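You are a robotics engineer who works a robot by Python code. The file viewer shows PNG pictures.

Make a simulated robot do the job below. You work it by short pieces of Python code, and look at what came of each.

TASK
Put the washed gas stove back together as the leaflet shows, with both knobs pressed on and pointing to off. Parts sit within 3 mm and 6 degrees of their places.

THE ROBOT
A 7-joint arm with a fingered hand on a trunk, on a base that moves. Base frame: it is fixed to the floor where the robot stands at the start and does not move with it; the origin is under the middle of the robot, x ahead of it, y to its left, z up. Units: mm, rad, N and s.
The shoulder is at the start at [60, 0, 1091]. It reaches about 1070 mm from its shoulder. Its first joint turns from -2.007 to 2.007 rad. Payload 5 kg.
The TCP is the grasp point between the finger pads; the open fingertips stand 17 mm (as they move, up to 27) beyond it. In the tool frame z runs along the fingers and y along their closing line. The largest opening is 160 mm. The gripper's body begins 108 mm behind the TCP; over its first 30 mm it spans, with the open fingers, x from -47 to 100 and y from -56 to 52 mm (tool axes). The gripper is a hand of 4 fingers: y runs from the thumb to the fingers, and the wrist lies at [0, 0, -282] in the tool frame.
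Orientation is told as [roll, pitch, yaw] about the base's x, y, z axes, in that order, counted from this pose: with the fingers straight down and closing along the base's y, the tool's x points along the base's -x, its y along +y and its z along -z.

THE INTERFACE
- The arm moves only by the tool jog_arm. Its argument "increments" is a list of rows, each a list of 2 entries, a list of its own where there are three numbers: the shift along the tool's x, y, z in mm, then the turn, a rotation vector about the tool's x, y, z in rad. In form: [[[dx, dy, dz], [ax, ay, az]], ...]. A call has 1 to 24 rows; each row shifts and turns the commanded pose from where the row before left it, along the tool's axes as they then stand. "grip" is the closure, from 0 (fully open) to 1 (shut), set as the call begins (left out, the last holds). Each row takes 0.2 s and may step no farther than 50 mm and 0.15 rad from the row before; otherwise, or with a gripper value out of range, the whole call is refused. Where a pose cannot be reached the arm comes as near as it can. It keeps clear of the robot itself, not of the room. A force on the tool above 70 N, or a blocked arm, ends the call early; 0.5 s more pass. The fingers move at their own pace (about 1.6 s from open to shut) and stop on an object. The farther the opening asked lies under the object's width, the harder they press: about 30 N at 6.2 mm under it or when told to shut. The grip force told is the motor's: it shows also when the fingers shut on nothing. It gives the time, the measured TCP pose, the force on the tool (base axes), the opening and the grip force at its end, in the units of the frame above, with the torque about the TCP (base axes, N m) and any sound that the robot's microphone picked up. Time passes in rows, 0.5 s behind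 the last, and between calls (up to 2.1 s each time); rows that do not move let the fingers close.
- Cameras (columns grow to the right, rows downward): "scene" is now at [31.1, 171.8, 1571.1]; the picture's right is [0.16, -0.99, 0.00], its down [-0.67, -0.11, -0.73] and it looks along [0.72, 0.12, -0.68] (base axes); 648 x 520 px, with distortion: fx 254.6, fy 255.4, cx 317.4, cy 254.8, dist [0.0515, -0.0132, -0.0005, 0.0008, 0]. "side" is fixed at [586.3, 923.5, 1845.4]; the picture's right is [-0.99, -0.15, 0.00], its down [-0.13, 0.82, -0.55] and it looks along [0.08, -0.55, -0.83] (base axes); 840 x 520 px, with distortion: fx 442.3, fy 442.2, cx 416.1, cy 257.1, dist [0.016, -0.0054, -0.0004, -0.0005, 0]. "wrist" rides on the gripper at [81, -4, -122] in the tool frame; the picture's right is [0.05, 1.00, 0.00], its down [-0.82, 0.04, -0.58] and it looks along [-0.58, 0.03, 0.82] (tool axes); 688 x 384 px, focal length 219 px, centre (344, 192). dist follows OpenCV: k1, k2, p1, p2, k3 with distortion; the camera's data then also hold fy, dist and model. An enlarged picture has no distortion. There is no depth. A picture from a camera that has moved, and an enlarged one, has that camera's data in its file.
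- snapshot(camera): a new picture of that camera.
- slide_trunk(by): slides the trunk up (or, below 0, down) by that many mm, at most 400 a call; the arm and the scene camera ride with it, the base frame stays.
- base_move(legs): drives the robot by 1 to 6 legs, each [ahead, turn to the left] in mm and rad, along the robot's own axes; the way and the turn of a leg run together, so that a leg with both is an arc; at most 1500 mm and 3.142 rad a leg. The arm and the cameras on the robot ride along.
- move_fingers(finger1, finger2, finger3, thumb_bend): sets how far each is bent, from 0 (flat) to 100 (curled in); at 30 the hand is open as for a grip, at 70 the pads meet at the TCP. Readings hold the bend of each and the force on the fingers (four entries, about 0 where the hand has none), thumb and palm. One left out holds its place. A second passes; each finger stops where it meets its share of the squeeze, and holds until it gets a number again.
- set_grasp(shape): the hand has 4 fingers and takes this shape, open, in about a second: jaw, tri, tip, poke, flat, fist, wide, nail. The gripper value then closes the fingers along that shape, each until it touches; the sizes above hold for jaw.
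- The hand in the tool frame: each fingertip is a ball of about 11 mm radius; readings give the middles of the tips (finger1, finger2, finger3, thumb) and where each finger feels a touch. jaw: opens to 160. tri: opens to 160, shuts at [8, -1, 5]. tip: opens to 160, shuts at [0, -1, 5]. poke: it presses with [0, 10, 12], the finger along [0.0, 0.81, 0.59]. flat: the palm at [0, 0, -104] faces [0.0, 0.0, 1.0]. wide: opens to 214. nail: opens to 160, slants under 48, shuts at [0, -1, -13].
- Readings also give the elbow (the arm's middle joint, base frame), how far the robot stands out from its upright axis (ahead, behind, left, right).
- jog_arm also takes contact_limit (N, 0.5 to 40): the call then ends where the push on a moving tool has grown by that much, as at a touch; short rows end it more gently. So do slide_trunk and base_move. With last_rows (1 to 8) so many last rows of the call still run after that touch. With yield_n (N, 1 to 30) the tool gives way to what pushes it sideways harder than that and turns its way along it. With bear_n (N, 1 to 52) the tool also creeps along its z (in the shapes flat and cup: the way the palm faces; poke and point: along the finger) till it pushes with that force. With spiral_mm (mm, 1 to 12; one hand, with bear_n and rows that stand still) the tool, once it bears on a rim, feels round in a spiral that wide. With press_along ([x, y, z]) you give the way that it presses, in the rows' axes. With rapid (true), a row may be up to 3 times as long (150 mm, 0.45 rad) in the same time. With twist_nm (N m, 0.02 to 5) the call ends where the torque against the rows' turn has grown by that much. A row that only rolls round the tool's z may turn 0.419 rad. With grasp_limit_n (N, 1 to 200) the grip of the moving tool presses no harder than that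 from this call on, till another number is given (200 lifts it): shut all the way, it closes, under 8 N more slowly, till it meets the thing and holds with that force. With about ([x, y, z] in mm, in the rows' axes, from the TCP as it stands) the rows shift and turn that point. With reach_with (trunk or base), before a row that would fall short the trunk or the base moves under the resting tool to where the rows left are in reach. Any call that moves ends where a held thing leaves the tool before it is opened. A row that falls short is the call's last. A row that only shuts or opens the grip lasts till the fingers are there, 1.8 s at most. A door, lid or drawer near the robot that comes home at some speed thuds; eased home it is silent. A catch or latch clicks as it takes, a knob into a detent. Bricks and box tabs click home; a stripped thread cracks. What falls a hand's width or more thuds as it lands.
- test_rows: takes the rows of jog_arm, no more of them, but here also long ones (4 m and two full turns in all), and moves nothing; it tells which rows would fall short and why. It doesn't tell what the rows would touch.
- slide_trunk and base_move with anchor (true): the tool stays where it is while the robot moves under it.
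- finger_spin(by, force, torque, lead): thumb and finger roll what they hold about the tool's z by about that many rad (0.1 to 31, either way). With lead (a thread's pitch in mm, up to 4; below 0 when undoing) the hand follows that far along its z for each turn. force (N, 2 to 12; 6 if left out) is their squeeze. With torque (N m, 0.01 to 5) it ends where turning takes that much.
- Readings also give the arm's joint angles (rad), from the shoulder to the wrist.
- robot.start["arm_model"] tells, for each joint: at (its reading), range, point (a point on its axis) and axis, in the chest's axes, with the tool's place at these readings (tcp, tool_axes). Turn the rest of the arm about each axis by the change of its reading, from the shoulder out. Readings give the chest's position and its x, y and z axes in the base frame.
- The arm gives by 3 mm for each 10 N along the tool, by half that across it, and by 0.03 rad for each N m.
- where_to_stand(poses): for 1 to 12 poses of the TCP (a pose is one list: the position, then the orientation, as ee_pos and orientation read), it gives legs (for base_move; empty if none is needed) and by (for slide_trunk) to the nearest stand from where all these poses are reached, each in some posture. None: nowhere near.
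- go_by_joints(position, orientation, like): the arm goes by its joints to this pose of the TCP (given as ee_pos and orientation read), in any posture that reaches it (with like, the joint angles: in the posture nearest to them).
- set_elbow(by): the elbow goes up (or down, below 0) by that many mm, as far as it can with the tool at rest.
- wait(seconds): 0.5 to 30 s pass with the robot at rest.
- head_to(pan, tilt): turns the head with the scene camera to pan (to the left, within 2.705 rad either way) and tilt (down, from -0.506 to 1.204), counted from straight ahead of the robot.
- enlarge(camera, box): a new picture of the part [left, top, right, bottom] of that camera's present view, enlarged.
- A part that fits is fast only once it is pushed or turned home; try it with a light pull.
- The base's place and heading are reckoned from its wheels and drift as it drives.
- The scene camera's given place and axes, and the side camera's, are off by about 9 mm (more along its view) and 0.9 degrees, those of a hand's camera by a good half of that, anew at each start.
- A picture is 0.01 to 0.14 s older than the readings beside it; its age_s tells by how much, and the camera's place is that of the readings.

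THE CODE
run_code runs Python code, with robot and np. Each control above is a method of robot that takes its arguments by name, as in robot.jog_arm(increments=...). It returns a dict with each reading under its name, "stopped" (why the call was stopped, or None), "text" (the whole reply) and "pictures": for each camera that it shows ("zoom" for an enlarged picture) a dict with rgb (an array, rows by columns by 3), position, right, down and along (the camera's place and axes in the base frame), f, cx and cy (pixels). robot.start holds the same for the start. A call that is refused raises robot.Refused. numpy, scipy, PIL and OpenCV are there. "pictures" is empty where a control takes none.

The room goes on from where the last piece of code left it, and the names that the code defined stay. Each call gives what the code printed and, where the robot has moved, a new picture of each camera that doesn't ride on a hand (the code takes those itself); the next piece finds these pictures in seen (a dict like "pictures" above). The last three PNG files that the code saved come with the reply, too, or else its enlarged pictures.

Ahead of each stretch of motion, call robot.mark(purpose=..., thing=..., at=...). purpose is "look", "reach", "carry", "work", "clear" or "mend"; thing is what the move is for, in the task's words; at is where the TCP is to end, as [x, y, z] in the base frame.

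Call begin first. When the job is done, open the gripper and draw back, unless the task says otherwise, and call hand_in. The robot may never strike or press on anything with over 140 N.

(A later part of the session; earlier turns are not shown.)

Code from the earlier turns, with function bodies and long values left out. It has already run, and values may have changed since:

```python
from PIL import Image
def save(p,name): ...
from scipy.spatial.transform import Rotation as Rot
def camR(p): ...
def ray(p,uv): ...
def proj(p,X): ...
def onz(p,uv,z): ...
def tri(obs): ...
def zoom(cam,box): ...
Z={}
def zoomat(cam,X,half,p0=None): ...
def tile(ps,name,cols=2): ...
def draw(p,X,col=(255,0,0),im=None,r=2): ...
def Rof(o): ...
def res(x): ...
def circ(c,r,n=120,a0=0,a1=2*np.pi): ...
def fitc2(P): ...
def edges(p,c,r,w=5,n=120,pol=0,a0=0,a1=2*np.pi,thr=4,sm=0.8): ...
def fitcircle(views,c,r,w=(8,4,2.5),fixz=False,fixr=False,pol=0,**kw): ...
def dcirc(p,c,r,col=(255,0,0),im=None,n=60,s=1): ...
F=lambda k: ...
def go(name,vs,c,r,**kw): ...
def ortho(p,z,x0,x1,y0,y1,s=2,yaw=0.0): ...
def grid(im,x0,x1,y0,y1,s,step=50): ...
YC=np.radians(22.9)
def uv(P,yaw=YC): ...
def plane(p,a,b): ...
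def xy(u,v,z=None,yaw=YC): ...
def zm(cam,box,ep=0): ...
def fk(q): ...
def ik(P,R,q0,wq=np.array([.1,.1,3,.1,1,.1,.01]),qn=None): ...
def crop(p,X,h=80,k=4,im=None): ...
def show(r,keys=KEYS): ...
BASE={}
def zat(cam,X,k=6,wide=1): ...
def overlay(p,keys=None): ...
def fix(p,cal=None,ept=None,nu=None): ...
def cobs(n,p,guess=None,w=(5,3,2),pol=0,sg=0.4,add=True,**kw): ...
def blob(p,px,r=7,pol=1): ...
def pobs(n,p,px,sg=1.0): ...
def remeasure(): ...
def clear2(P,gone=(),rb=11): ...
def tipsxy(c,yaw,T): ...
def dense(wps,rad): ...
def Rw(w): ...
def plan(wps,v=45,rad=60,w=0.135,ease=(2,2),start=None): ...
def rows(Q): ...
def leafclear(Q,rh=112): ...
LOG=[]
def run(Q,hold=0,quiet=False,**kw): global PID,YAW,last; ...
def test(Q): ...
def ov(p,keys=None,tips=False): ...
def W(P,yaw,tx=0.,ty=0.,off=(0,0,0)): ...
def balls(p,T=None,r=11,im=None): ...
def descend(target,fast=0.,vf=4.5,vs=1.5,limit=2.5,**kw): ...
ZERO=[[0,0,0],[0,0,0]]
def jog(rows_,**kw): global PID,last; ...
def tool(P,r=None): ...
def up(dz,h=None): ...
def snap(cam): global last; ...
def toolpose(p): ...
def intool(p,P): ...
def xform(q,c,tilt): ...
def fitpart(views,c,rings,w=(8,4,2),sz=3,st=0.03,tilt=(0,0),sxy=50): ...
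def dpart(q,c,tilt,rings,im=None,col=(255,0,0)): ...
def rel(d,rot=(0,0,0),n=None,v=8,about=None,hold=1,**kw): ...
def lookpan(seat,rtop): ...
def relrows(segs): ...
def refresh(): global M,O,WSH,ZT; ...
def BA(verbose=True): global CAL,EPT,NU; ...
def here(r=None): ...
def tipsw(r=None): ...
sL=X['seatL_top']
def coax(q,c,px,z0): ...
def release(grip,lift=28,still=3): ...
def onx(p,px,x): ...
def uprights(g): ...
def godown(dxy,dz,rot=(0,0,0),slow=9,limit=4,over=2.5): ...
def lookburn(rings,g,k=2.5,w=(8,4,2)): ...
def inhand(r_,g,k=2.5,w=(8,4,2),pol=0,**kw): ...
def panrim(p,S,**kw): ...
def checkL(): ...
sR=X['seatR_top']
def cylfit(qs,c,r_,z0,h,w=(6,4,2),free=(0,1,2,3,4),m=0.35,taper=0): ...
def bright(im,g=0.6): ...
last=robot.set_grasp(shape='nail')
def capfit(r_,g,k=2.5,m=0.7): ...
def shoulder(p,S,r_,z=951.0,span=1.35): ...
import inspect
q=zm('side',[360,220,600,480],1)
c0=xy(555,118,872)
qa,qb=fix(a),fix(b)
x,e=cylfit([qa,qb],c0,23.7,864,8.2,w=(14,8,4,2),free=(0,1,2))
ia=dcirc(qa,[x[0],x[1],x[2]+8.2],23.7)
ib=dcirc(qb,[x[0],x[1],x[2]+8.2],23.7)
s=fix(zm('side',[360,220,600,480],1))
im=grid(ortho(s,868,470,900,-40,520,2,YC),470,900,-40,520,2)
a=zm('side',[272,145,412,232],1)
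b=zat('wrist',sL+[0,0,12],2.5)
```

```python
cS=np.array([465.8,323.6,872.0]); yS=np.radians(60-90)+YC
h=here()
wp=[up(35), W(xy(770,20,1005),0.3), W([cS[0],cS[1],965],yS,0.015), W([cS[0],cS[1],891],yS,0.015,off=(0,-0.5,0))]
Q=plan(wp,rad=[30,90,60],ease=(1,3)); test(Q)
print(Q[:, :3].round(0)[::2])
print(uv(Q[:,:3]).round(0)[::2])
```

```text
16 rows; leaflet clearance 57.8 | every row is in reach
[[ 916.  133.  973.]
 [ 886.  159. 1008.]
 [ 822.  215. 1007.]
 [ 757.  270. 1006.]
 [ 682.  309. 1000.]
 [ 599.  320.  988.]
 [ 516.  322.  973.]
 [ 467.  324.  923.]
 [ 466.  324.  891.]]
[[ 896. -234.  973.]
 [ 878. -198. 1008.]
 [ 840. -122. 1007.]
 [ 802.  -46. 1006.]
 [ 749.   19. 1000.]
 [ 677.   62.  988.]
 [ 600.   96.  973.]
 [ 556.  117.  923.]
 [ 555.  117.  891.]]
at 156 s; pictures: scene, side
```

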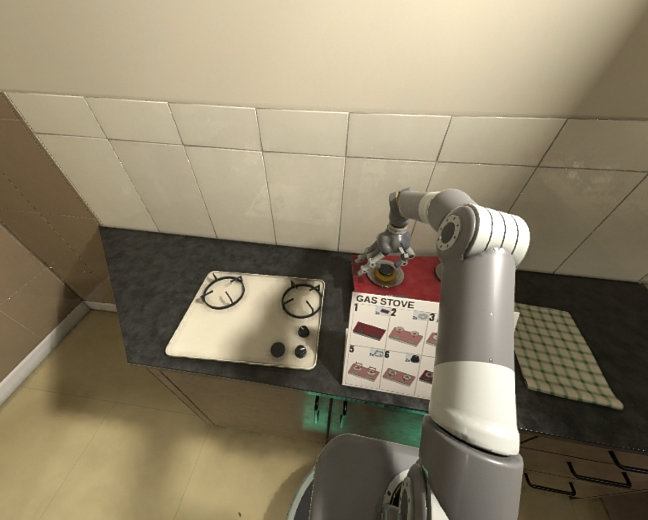

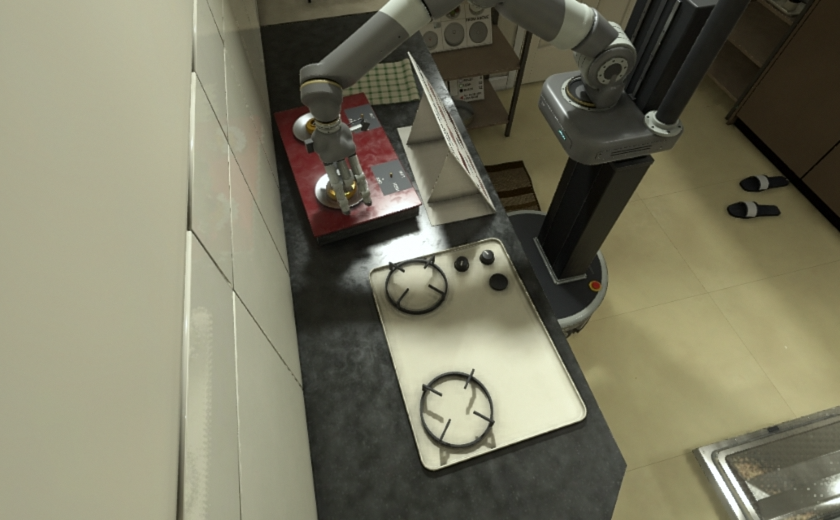

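```python
robot.mark(purpose='reach',thing='small burner cap',at=[466,324,866])
run(Q,hold=0,grip=0.705)
p,top=capfit(23.7,[0,0,19])
im=balls(p,im=dcirc(fix(p),top,23.7))
a=zm('side',[272,145,412,232],1)
tile([bright(im),bright(a['rgb'])],'a.png')
```

```text
{'clock': 159.4, 'stopped': None, 'ee_pos': [464.8, 327.1, 889.9], 'orientation': [-0.017, 0.003, -0.129], 'ft_force': [0.8, 0.2, -0.3], 'wrist_torque': [-0.02, -0.02, -0.01], 'gripper_width': 47.9, 'grip_force': 0.1, 'bend': [3.0, 62.0, 1.0, 46.0], 'finger forces': [0.1, 0.0, 0.1, 0.0, 0.1, 0.0], 'fingertips': [[29.8, 122.1, -12.1], [0.0, 34.1, -12.0], [-29.5, 124.6, -15.3], [-0.8, -37.3, -14.4]], 'joint angles': [-0.661, 0.693, 0.187, 1.92, -0.398, 0.656, -0.208], 'elbow': [415.0, 98.4, 1485.9], 'robot x, y, heading': [229.6, -170.4, 0.399], 'chest position': [233.2, -170.7, 1214.0]}
err [-1.06  3.   -1.09] [-5.1 -1.6  3.3] mrad
cap [466.51 325.04 862.63  23.7    8.2 ] 0.03 top in tool [-0.88 -1.83 19.03] [465.92 327.31 889.82  -0.13  -0.02   0.  ]
at 159 s; pictures: scene, side, a.png
```

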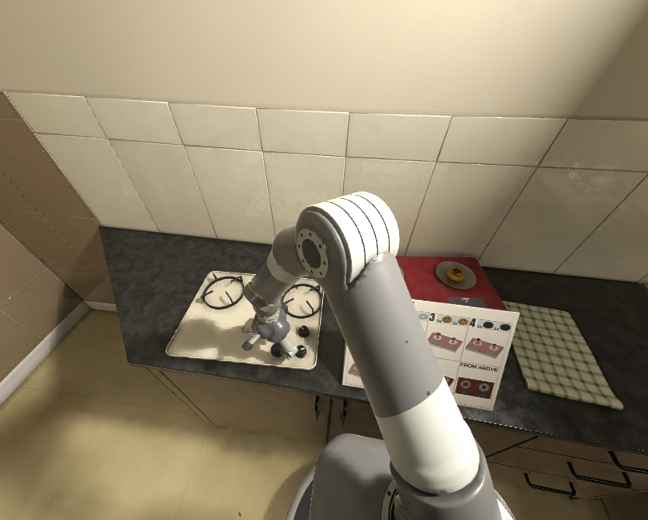

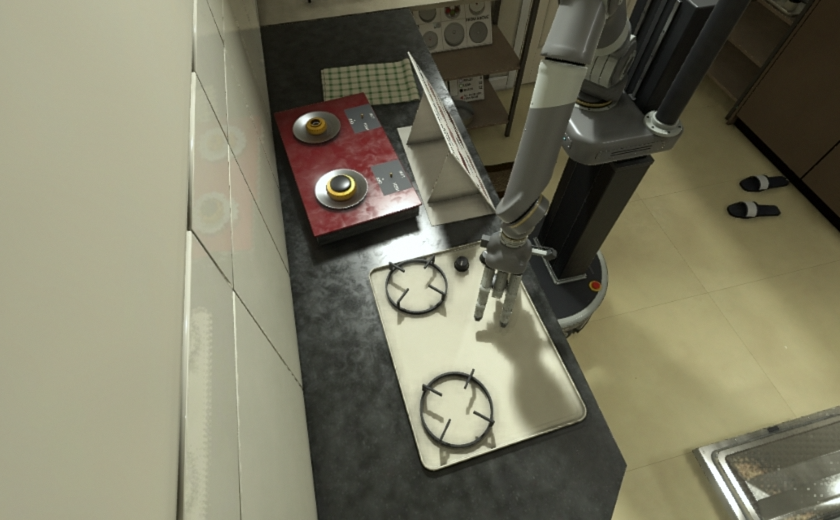

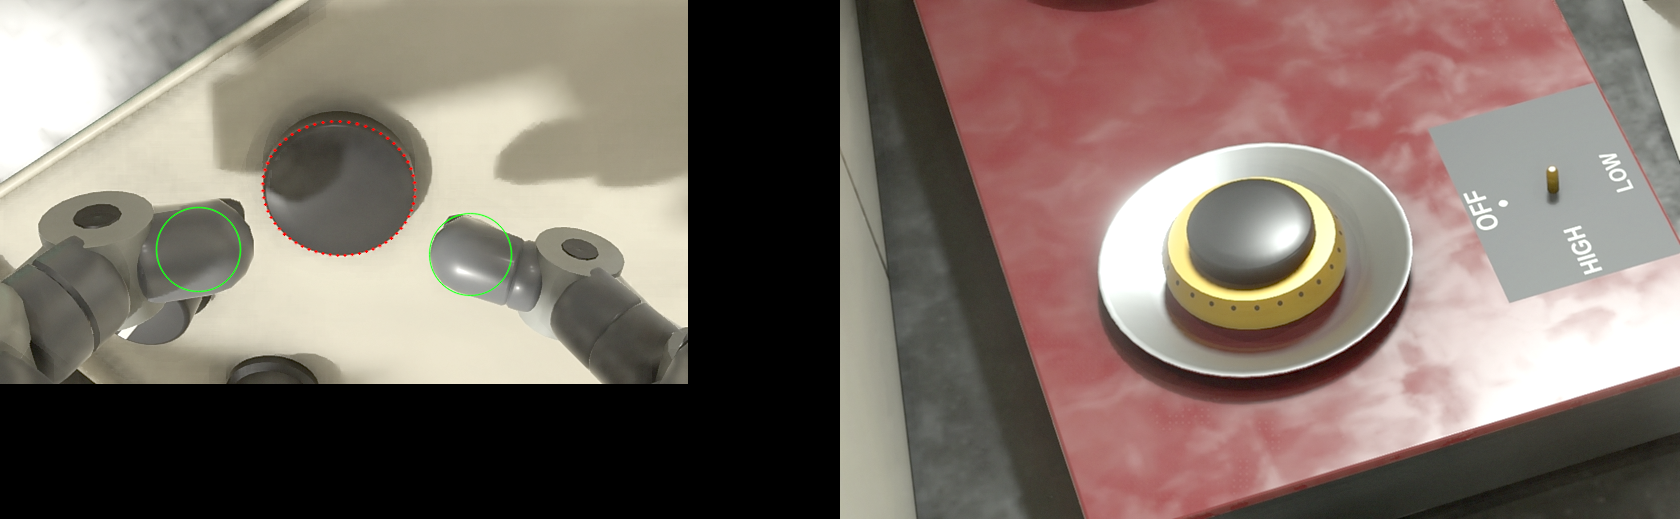

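```python
print([ (l['clock'],l['orientation']) for l in LOG[-12:-2]])
h=here(); G=top.copy(); G[2]-=8.2
tgt=W(G,yS,-0.02,0,off=(0,-1.3,0))
d=tgt[:3]-h[:3]; rot=Rot.from_matrix(Rw(tgt)@Rw(h).T).as_rotvec(); print(d,rot)
rel([d[0],d[1],-15],rot,n=2,hold=0)
jog(relrows([([0,0,-8],2),([0,0,-7],7)]),contact_limit=3)
p,top2=capfit(23.7,[0,0,-8])
Image.fromarray(bright(balls(p,im=dcirc(fix(p),top2,23.7)))).save('a.png')
```

```text
[(131.6, [0.021, -0.003, 1.068]), (132.4, [0.021, -0.003, 1.068]), (136.3, [0.006, 0.003, 1.058]), (137.4, [-0.046, -0.002, 1.059]), (140.8, [-0.02, -0.001, 1.058]), (143.6, [-0.003, 0.0, 1.062]), (144.9, [-0.019, 0.003, 1.051]), (146.5, [-0.019, 0.004, 1.052]), (151.4, [-0.008, 0.0, 0.663]), (153.1, [-0.007, -0.002, 0.664])]
[  0.75  -0.97 -27.17] [ 0.04 -0.01  0.  ]
{'clock': 160.3, 'stopped': None, 'ee_pos': [467.0, 324.6, 877.4], 'orientation': [0.024, -0.001, -0.129], 'ft_force': [-0.8, 0.6, -0.4], 'wrist_torque': [0.0, 0.01, 0.01], 'gripper_width': 47.9, 'grip_force': 0.0, 'bend': [3.0, 62.0, 1.0, 46.0], 'finger forces': [0.0, 0.1, 0.0, 0.1, 0.0, 0.0], 'fingertips': [[29.8, 122.1, -12.1], [0.0, 34.1, -12.0], [-29.5, 124.6, -15.3], [-0.8, -37.3, -14.4]]}
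{'clock': 162.8, 'stopped': "stopped in row 9: the force on the tool changed by as much as was asked; the commanded pose now lies on the row's line, as far along as the tool got", 'ee_pos': [466.6, 324.1, 863.3], 'orientation': [0.022, -0.001, -0.129], 'ft_force': [-0.3, -1.1, 2.6], 'wrist_torque': [-0.08, 0.01, 0.02], 'gripper_width': 47.9, 'grip_force': 0.2, 'bend': [3.0, 62.0, 1.0, 45.0], 'finger forces': [0.0, 0.0, 0.0, 0.0, 2.8, 0.0], 'fingertips': [[29.8, 122.1, -12.1], [0.0, 34.1, -12.0], [-29.5, 124.6, -15.3], [-0.8, -37.3, -14.4]], 'touch': [None, None, None, [0.4, -34.6, -2.5]]}
cap [465.63 323.47 864.2   23.7    8.2 ] 0.03 top in tool [ 1.53 -1.36 -7.74] [467.34 324.81 864.69  -0.13   0.02  -0.  ]
at 163 s; pictures: scene, side, a.png
```

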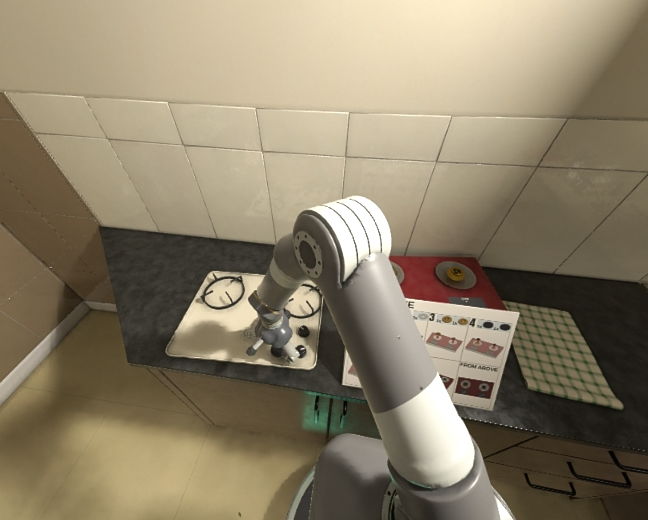

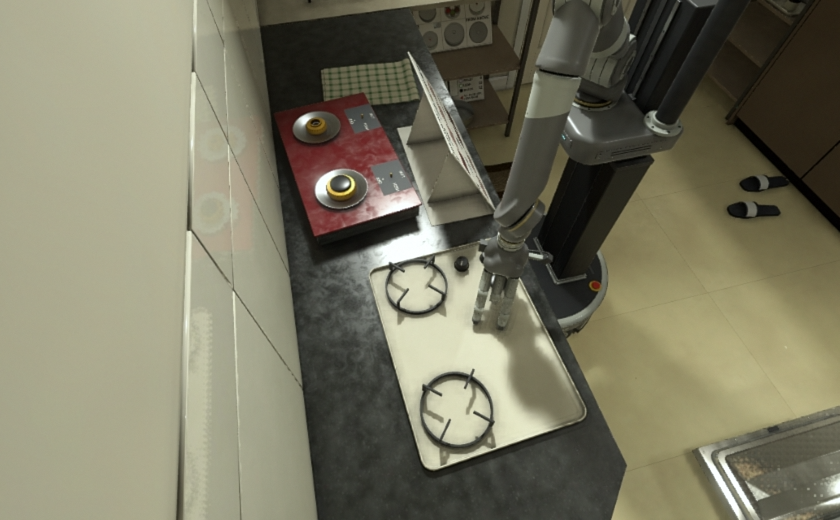

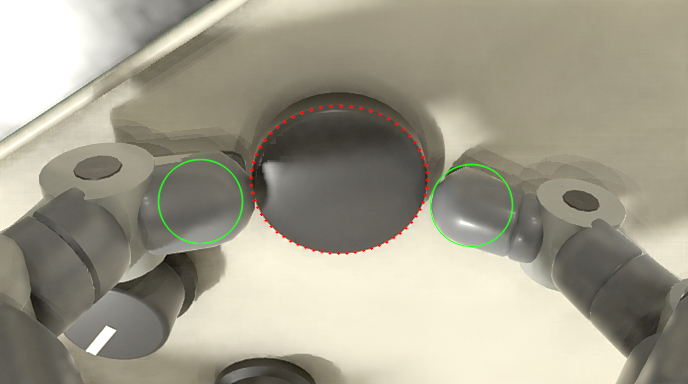

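```python
jog([[[1.0,0,0],[0,0,0]]]+[ZERO]*7,grip=1,grasp_limit_n=5,bear_n=3)
robot.mark(purpose='carry',thing='small burner cap',at=[1054.6,-97.3,955])
if last['gripper_width']>33 and not last['stopped']:
    jog(relrows([([0,0,6],2),([0,0,16],2)]))
p,top2=capfit(23.7,[0,0,-7])
a=zat('side',here()[:3],6)
tile([bright(balls(p,im=dcirc(fix(p),top2,23.7))),bright(a['rgb'])],'a.png')
```

```text
{'clock': 164.8, 'stopped': None, 'ee_pos': [467.0, 327.1, 866.1], 'orientation': [0.04, -0.001, -0.127], 'ft_force': [1.1, 0.7, 4.5], 'wrist_torque': [0.48, -0.1, 0.01], 'gripper_width': 43.5, 'grip_force': 5.3, 'bend': [12.0, 66.0, 12.0, 46.0], 'finger forces': [1.5, 2.5, 2.8, 0.1, 3.4, 0.0], 'fingertips': [[29.8, 112.0, -4.2], [0.0, 28.4, -11.5], [-30.7, 110.7, -3.5], [0.5, -35.8, -13.7]], 'touch': [[29.9, 111.2, 4.8], [0.5, 21.1, -7.0], [-29.7, 111.6, 4.4], [0.3, -26.3, -8.3]]}
{'clock': 166.2, 'stopped': None, 'ee_pos': [467.0, 325.0, 884.7], 'orientation': [0.024, -0.001, -0.127], 'ft_force': [0.4, 0.0, -0.5], 'wrist_torque': [-0.01, -0.01, -0.01], 'gripper_width': 37.0, 'grip_force': 4.7, 'bend': [13.0, 66.0, 14.0, 50.0], 'finger forces': [0.0, 4.4, 0.0, 0.1, 4.4, 0.0], 'fingertips': [[29.5, 110.1, -2.2], [0.2, 27.4, -11.9], [-30.2, 108.1, -2.3], [0.8, -34.7, -14.5]], 'touch': [None, [2.8, 21.5, -2.1], None, [-0.2, -26.4, -1.8]]}
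cap [465.48 323.22 877.71  23.7    8.2 ] 0.04 top in tool [ 0.65 -1.46 -2.38] [466.32 324.64 883.57  -0.13   0.03  -0.  ]
at 166 s; pictures: scene, side, a.png
```

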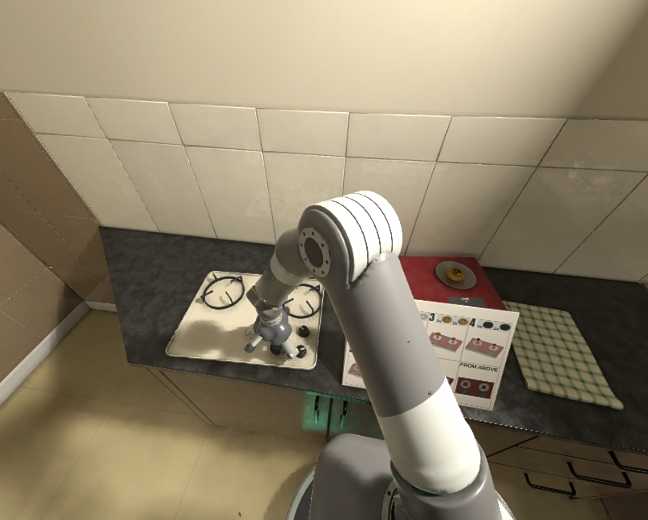

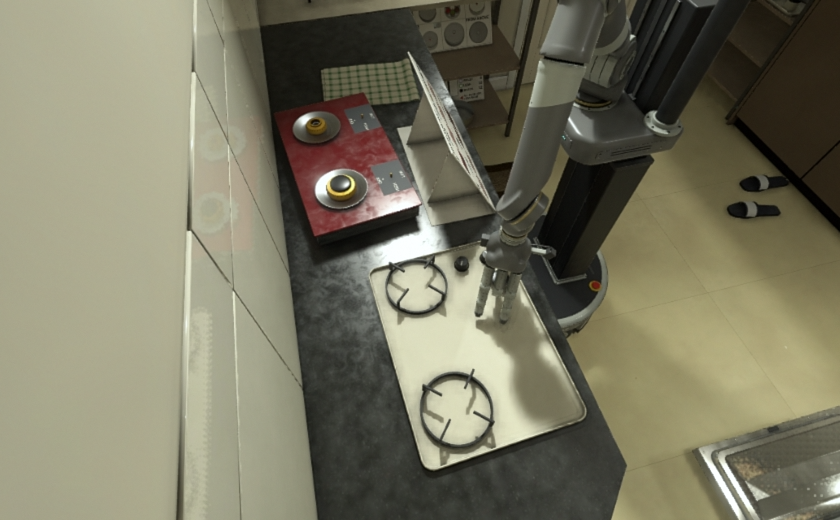

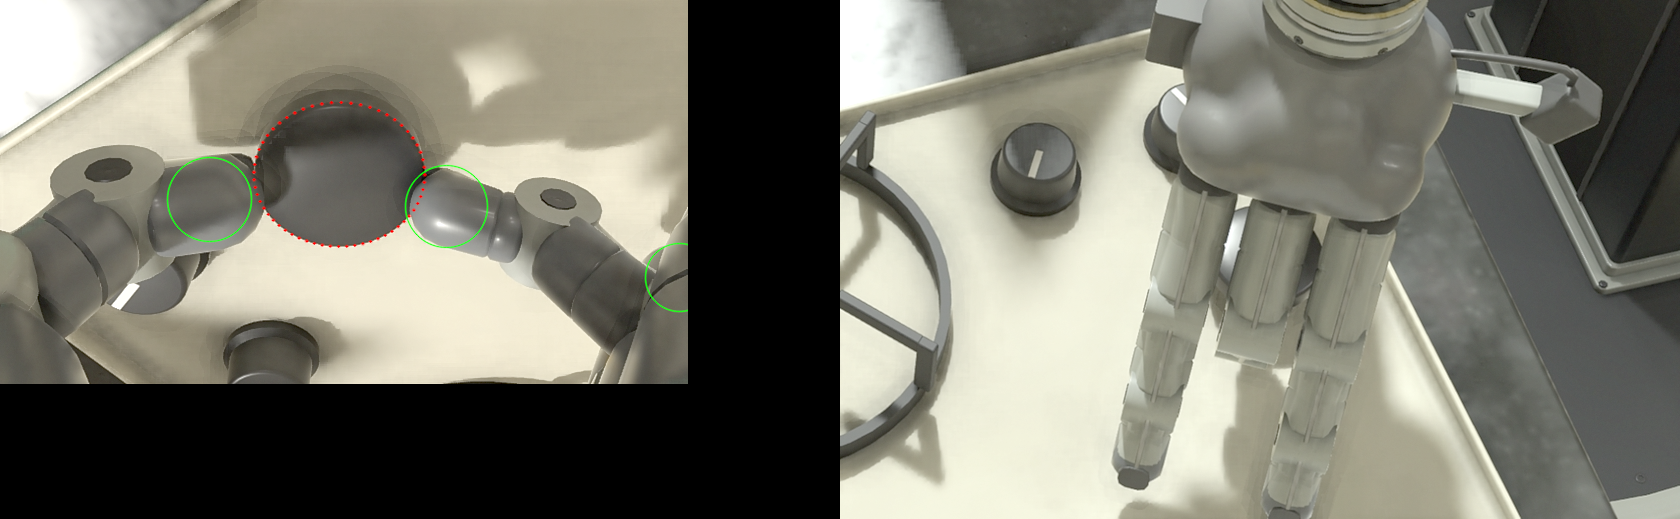

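```python
p,top2=capfit(23.7,[0,0,-2.4])
o,Rt=toolpose(p)
a=zat('wrist',o+Rt@np.array([0,-22,0]),6); b=zat('wrist',o+Rt@np.array([0,20,0]),6)
c=zat('scene',o,6)
tile([bright(a['rgb']),bright(b['rgb']),bright(c['rgb'])],'a.png')
print(last['clock'],last['fingertips'],last['touch'],last['gripper_width'])
yR=0.45
T=W([sR[0],sR[1],968],yR,-0.02,0,off=(0.65,-1.46,-2.4))
wp=[up(95), W(xy(800,40,1010),0.1,-0.02), W(xy(885,-230,1010),0.35,-0.02), up(35,T), T]
Q=plan(wp,v=38,rad=[50,90,90,30],ease=(2,3)); test(Q); print(uv(Q[:,:3]).round(0)[::2])
```

```text
cap [465.5  323.23 877.69  23.7    8.2 ] 0.03 top in tool [ 0.64 -1.44 -2.36] [466.32 324.64 883.57  -0.13   0.03  -0.  ]
166.2 [[29.5, 110.1, -2.2], [0.2, 27.4, -11.9], [-30.2, 108.1, -2.3], [0.8, -34.7, -14.5]] [None, [2.8, 21.5, -2.1], None, [-0.2, -26.4, -1.8]] 37.0
27 rows; leaflet clearance 73.4 | every row is in reach
[[ 556.  118.  884.]
 [ 556.  118.  920.]
 [ 586.  108.  981.]
 [ 656.   86.  991.]
 [ 726.   63. 1000.]
 [ 787.   24. 1007.]
 [ 825.  -39. 1010.]
 [ 847. -109. 1010.]
 [ 869. -180. 1010.]
 [ 887. -251. 1009.]
 [ 902. -323. 1007.]
 [ 915. -396. 1004.]
 [ 929. -468. 1002.]
 [ 934. -498.  975.]]
at 166 s; pictures: scene, side, a.png
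```

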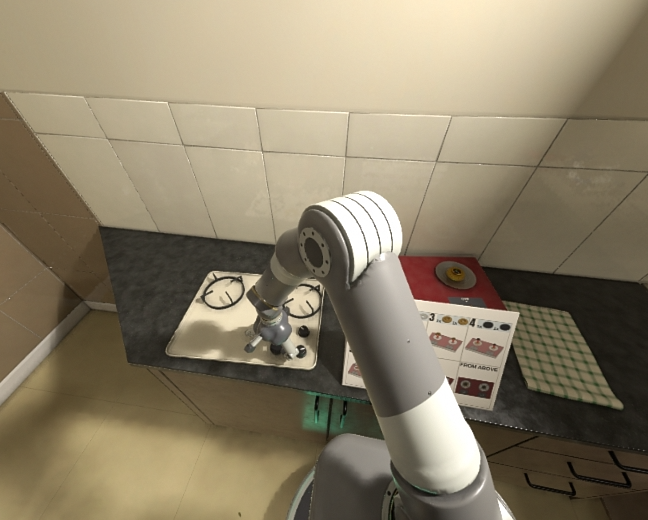

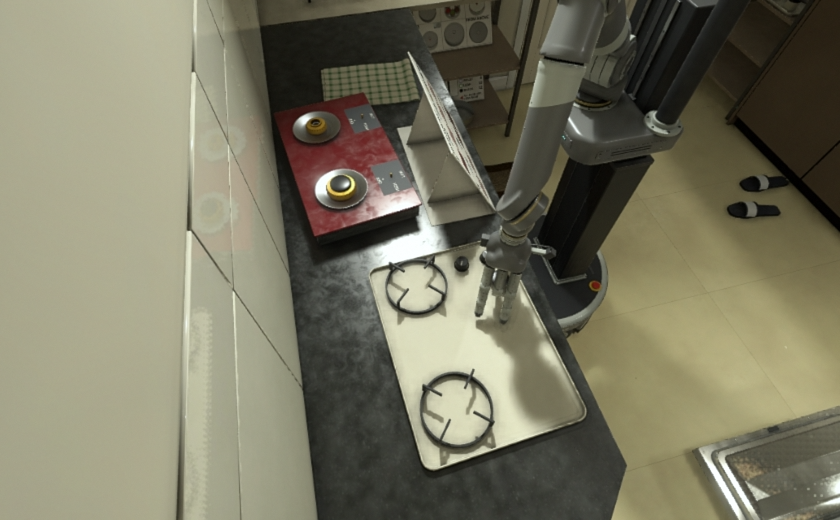

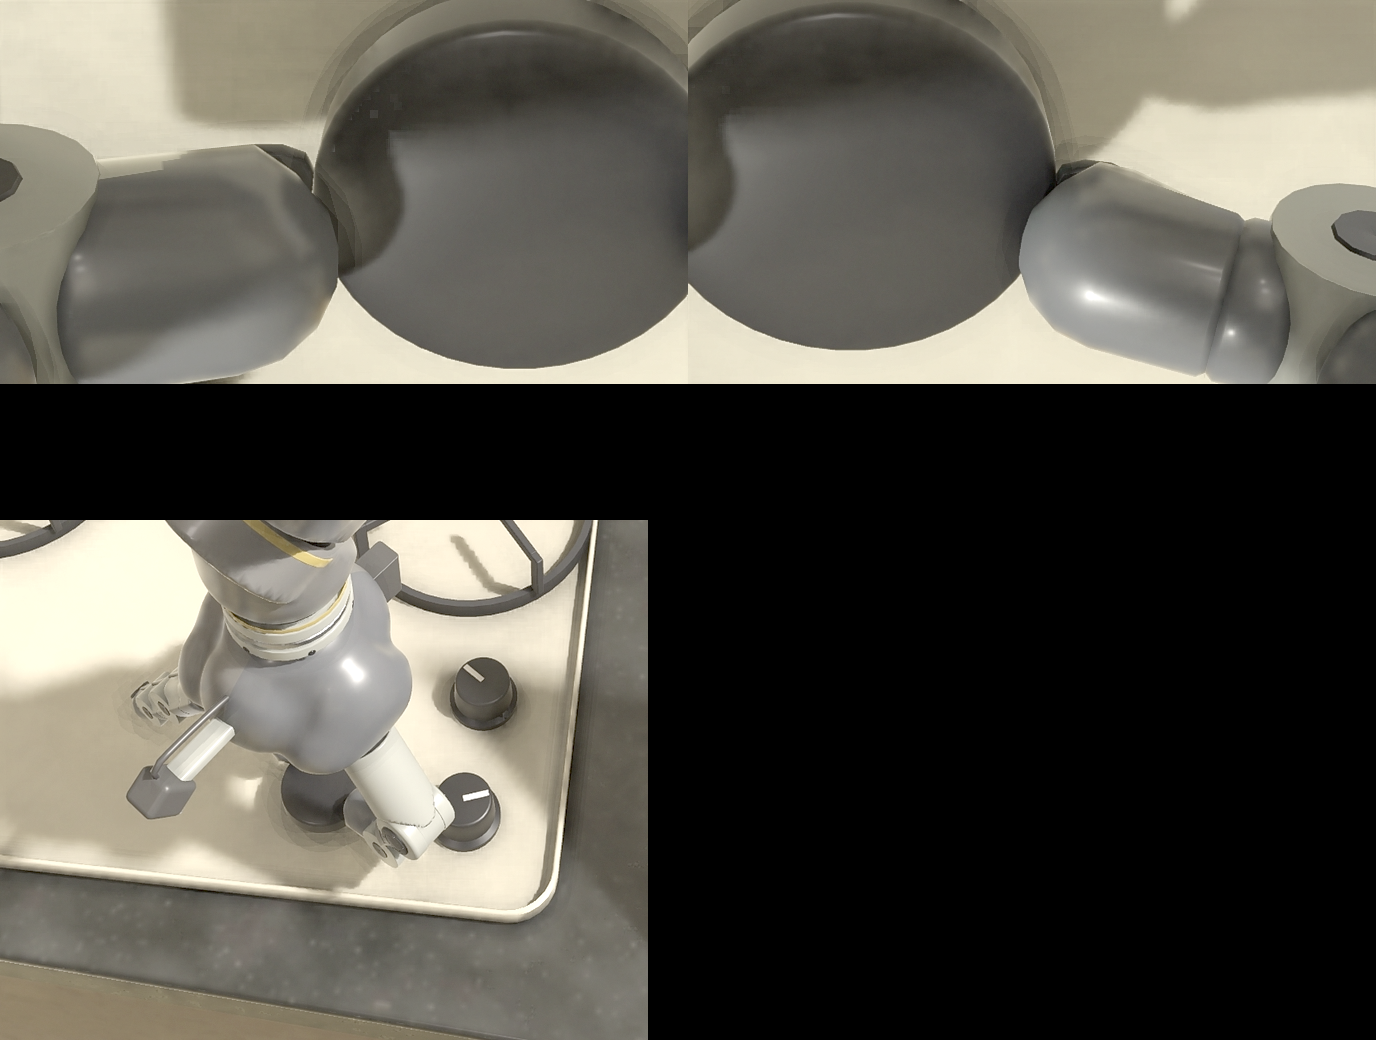

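```python
yR=-0.13
T=W([sR[0],sR[1],973],yR,-0.02,0,off=(0.65,-1.46,-2.4))
wp=[up(85), W(xy(790,40,1005),yR,-0.02), W(xy(885,-230,1010),yR,-0.02), up(32,T), T]
Q=plan(wp,v=43.5,rad=[60,110,90,40],ease=(2,3)); test(Q)
if len(Q)<=25:
    run(Q)
    p,top2=capfit(23.7,[0,0,-2.4])
    print(last['touch'])
    q=fix(p); im=dcirc(q,top2,23.7)
    pr=panrim(p,sR); sh=shoulder(p,sR,27.7)
    im=dcirc(q,pr,71.3,(0,255,0),im); im=dcirc(q,sh[2],27.7,(0,0,255),im)
    a=zm('side',[270,88,410,175],1)
    tile([bright(im),bright(a['rgb'])],'a.png')
```

```text
23 rows; leaflet clearance 71.5 | every row is in reach
{'clock': 171.3, 'stopped': None, 'ee_pos': [1055.8, -94.4, 973.1], 'orientation': [0.015, 0.0, -0.126], 'ft_force': [0.9, 0.0, -0.1], 'wrist_torque': [0.0, -0.02, 0.0], 'gripper_width': 36.7, 'grip_force': 5.3, 'bend': [13.0, 66.0, 14.0, 50.0], 'finger forces': [0.0, 4.3, 0.1, 0.0, 4.3, 0.0], 'fingertips': [[29.5, 110.1, -2.2], [0.2, 27.4, -11.9], [-30.2, 108.1, -2.3], [0.8, -34.7, -14.5]], 'joint angles': [0.367, 1.223, 0.112, 0.586, -0.564, 1.587, -1.82], 'elbow': [663.7, -129.7, 1308.5], 'robot x, y, heading': [229.5, -170.4, 0.399], 'chest position': [233.3, -171.1, 1214.0]}
err [0.37 1.5  2.47] [ 4.  -5.   0.7] mrad
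cap [1053.22  -93.67  968.99   23.7     8.2 ] 0.08 top in tool [ 2.69 -1.5  -4.2 ] [1056.09  -92.47  973.02   -0.13    0.01   -0.  ]
[None, [2.1, 22.0, -2.0], None, [1.9, -25.6, -1.5]]
pan rim [1054.41  -96.75  938.3 ] d 143.06 res 0.05 n 60
shoulder [1054.76  -96.3   951.  ] r 27.57 res 0.03 118
  fixed r [1054.92  -96.33  951.  ] 0.03
at 171 s; pictures: scene, side, a.png
```

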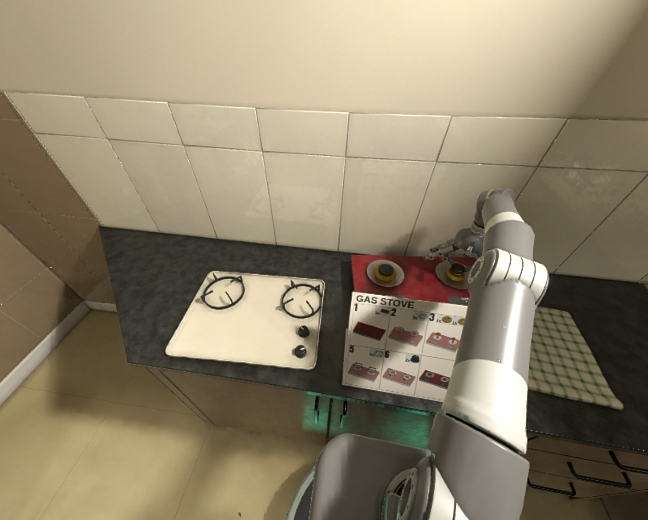

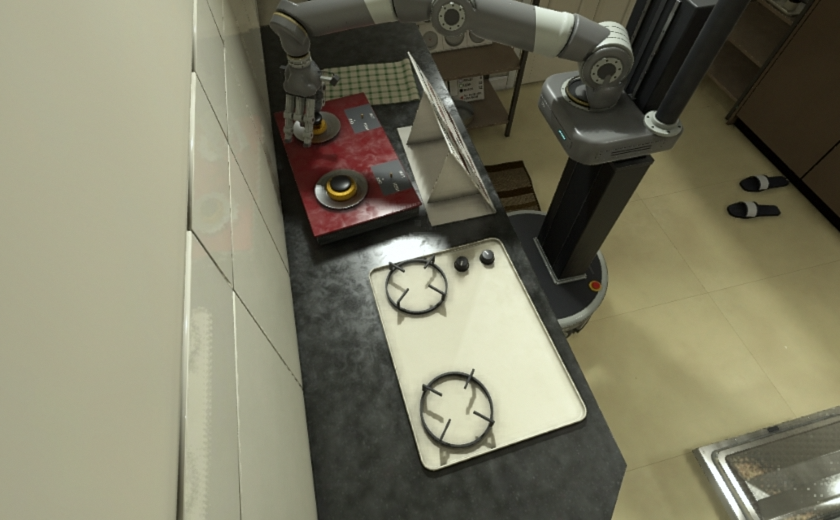

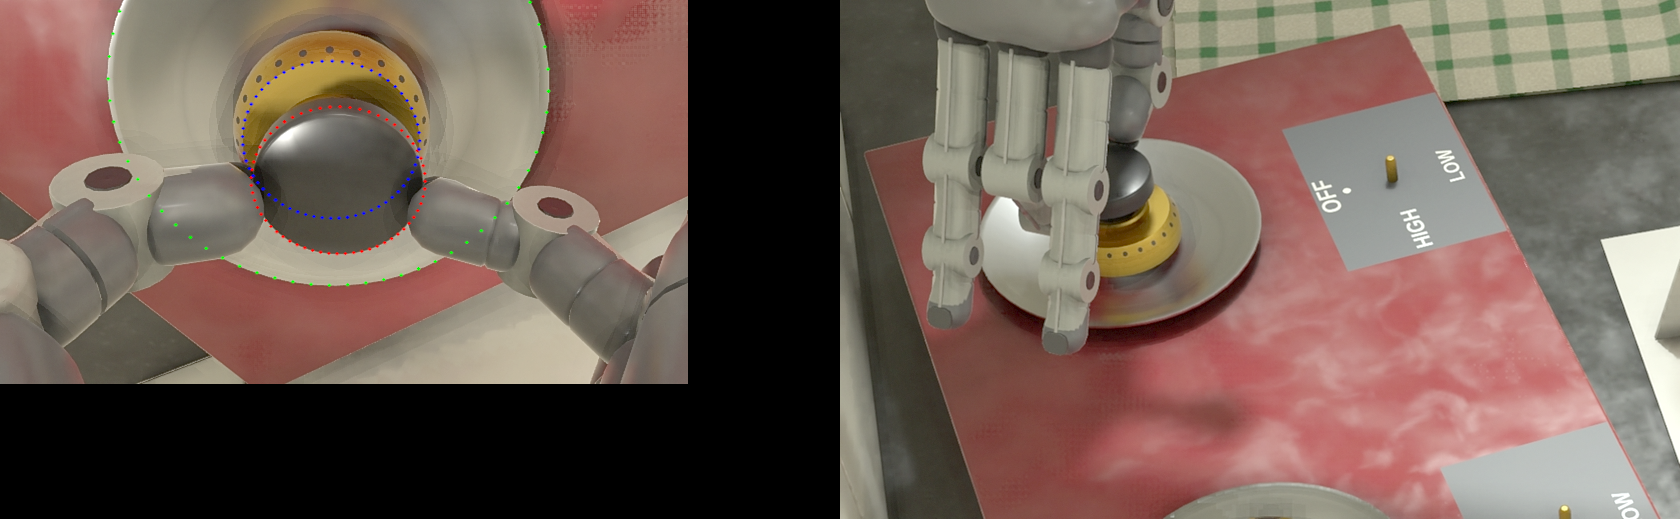

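```python
o,Rt=toolpose(p); G=o+Rt@np.array([1,-1.5,0])
a=zat('wrist',G,4); b=zat('side',G,6); 
b2=crop(fix(b),G,80,3)
c=zat('scene',G,6); c2=crop(fix(c),G,80,3)
tile([bright(a['rgb'],0.5),bright(b2['rgb'],0.5),bright(c2['rgb'],0.5)],'a.png',3)
Z['cs_w']=a; Z['cs_s']=b; Z['cs_c']=c
```

```text
at 171 s; pictures: none, as the robot has not moved
```

```python
tile([bright(a['rgb'],0.5),bright(b2['rgb'],0.5),bright(c2['rgb'],0.5)],'b.png',3)
import os; print(os.getcwd(), os.path.getmtime('b.png'))
```

```text
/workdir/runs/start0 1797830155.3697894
at 171 s; pictures: none, as the robot has not moved
```

View /workdir/runs/start0/b.png

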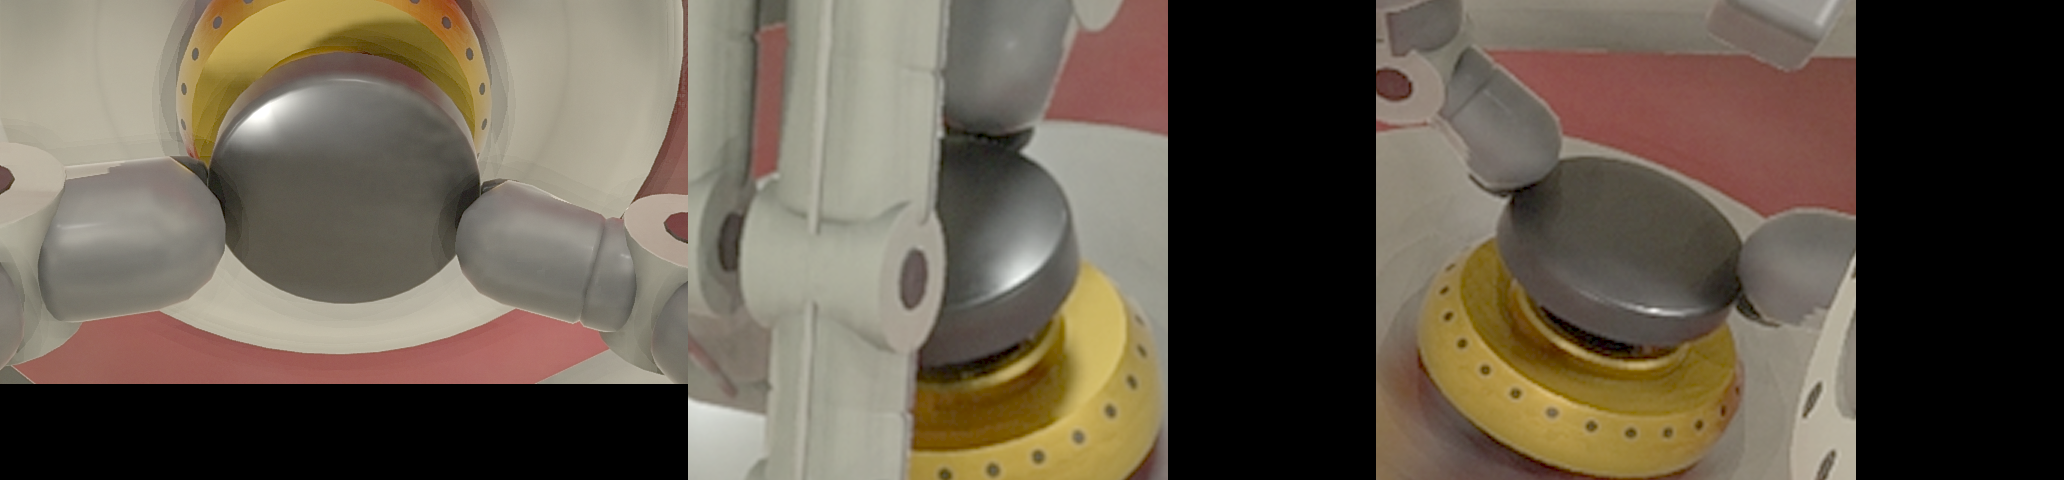

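```python
qw=fix(Z['cs_w']); qc=fix(Z['cs_c'])
c0=o+Rt@np.array([0.65,-1.46,5.8])
def capr(qs,c0,m=0.7):
    R_=[]
    for j,q in enumerate(qs):
        az=np.arctan2(*(q['position'][:2]-c0[:2])[::-1])
        R_+=[(23.7,0,1,az-np.pi/2+m,az+np.pi/2-m,[j]),(23.7,8.2,1,az+np.pi/2+m,az+3*np.pi/2-m,[j])]
    return R_
for qs in ([qw],[qw,qc]):
    c,t,e=fitpart(qs,c0,capr(qs,c0,0.5),w=(12,8,4,2),sz=3,st=0.3); print(c,t,e,intool(p,c))
im1=dpart(qw,c,t,[(23.7,0),(23.7,8.2)]); im2=dpart(qc,c,t,[(23.7,0),(23.7,8.2)]); 
tile([bright(im1),bright(crop(qc,G,80,3,)['rgb'])],'a.png')
qq=dict(qc); qq['rgb']=im2
tile([bright(im1),bright(crop(qq,G,80,3)['rgb'])],'a.png')
```

```text
[1054.2   -93.67  967.45] [-0.02 -0.05] 0.03 [[ 1.73 -1.51  5.55]]
[1056.48  -94.67  963.92] [ 0.07 -0.15] 0.18 [[-0.64 -2.27  9.07]]
at 171 s; pictures: a.png
```

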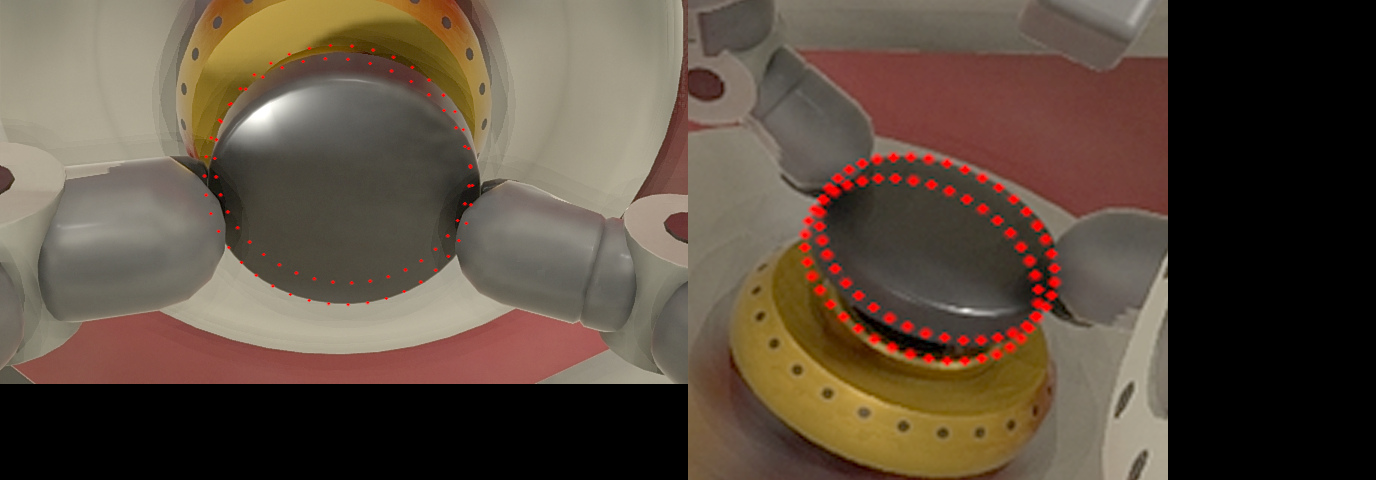

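```python
def yel(q):
    im=q['rgb'].astype(float); I=im.mean(2)*0.6+2.5*np.clip(im[...,1]-im[...,2]-4,0,None)
    q=dict(q); q['rgb']=np.repeat(np.clip(I,0,110)[...,None],3,2).astype(np.uint8); return q
qy=yel(qw)
for sz in (0.3,3):
    c,t,e=fitpart([qy],c0,capr([qy],c0,0.45),w=(12,8,4,2),sz=sz,st=0.3); print(c,t*100,e,intool(p,c))
im1=dpart(qw,c,t,[(23.7,0),(23.7,8.2)]); im2=dpart(qc,c,t,[(23.7,0),(23.7,8.2)]); qq=dict(qc); qq['rgb']=im2
tile([bright(im1),qy['rgb']*2,bright(crop(qq,G,80,3)['rgb'])],'a.png',2)
```

```text
[1055.41  -93.8   966.5 ] [-0.95 -0.19] 0.04 [[ 0.52 -1.5   6.5 ]]
[1055.49  -93.81  966.38] [-0.94 -0.46] 0.04 [[ 0.44 -1.51  6.62]]
at 171 s; pictures: a.png
```

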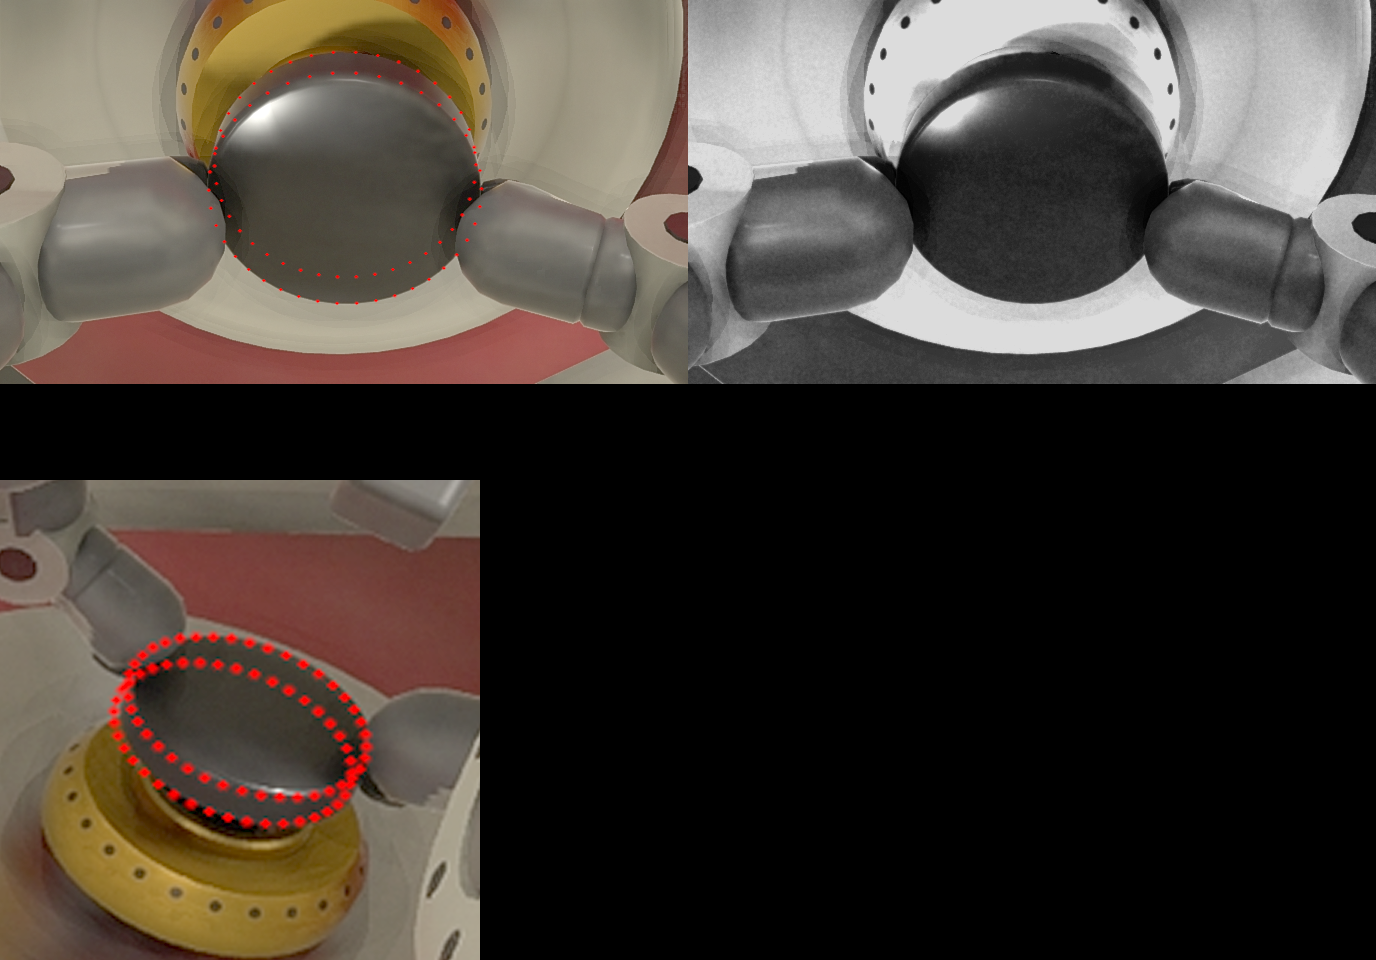

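```python
jog(relrows([([-0.6,-2.5,-7],2),([0,0,-6],3),([0,0,-5],5)]),contact_limit=2.5)
snap('wrist'); o,Rt=toolpose(BASE['wrist']); G=o+Rt@np.array([0.5,-1.5,5]); p=zat('wrist',G,3); qw=fix(p); qy=yel(qw)
c,t,e=fitpart([qy],G,capr([qy],G,0.45),w=(12,8,4,2),sz=3,st=0.3); print(c,t*100,e,intool(p,c))
sh=shoulder(p,sR,27.7)
c_=zat('scene',G,6); b=zat('side',G,6)
tile([bright(dpart(qw,c,t,[(23.7,0),(23.7,8.2)])),bright(crop(fix(c_),G,80,3)['rgb'],0.5),bright(crop(fix(b),G,80,3)['rgb'],0.5)],'a.png',3)
```

```text
{'clock': 173.4, 'stopped': None, 'ee_pos': [1055.7, -96.6, 957.1], 'orientation': [0.015, 0.0, -0.126], 'ft_force': [-0.2, 0.8, 1.8], 'wrist_torque': [-0.05, -0.02, -0.01], 'gripper_width': 36.8, 'grip_force': 5.2, 'bend': [13.0, 66.0, 14.0, 50.0], 'finger forces': [0.0, 4.6, 0.0, 0.0, 4.6, 0.0], 'fingertips': [[29.5, 110.1, -2.2], [0.2, 27.4, -11.9], [-30.2, 108.1, -2.3], [0.8, -34.7, -14.5]], 'touch': [None, [1.0, 22.0, -2.5], None, [1.5, -25.0, -2.0]]}
[1055.69  -97.64  949.32] [-1.31 -0.55] 0.03 [[ 0.13 -1.54  6.94]]
shoulder [1054.27  -98.    951.  ] r 27.57 res 0.03 119
  fixed r [1054.43  -98.02  951.  ] 0.04
at 173 s; pictures: scene, side
```

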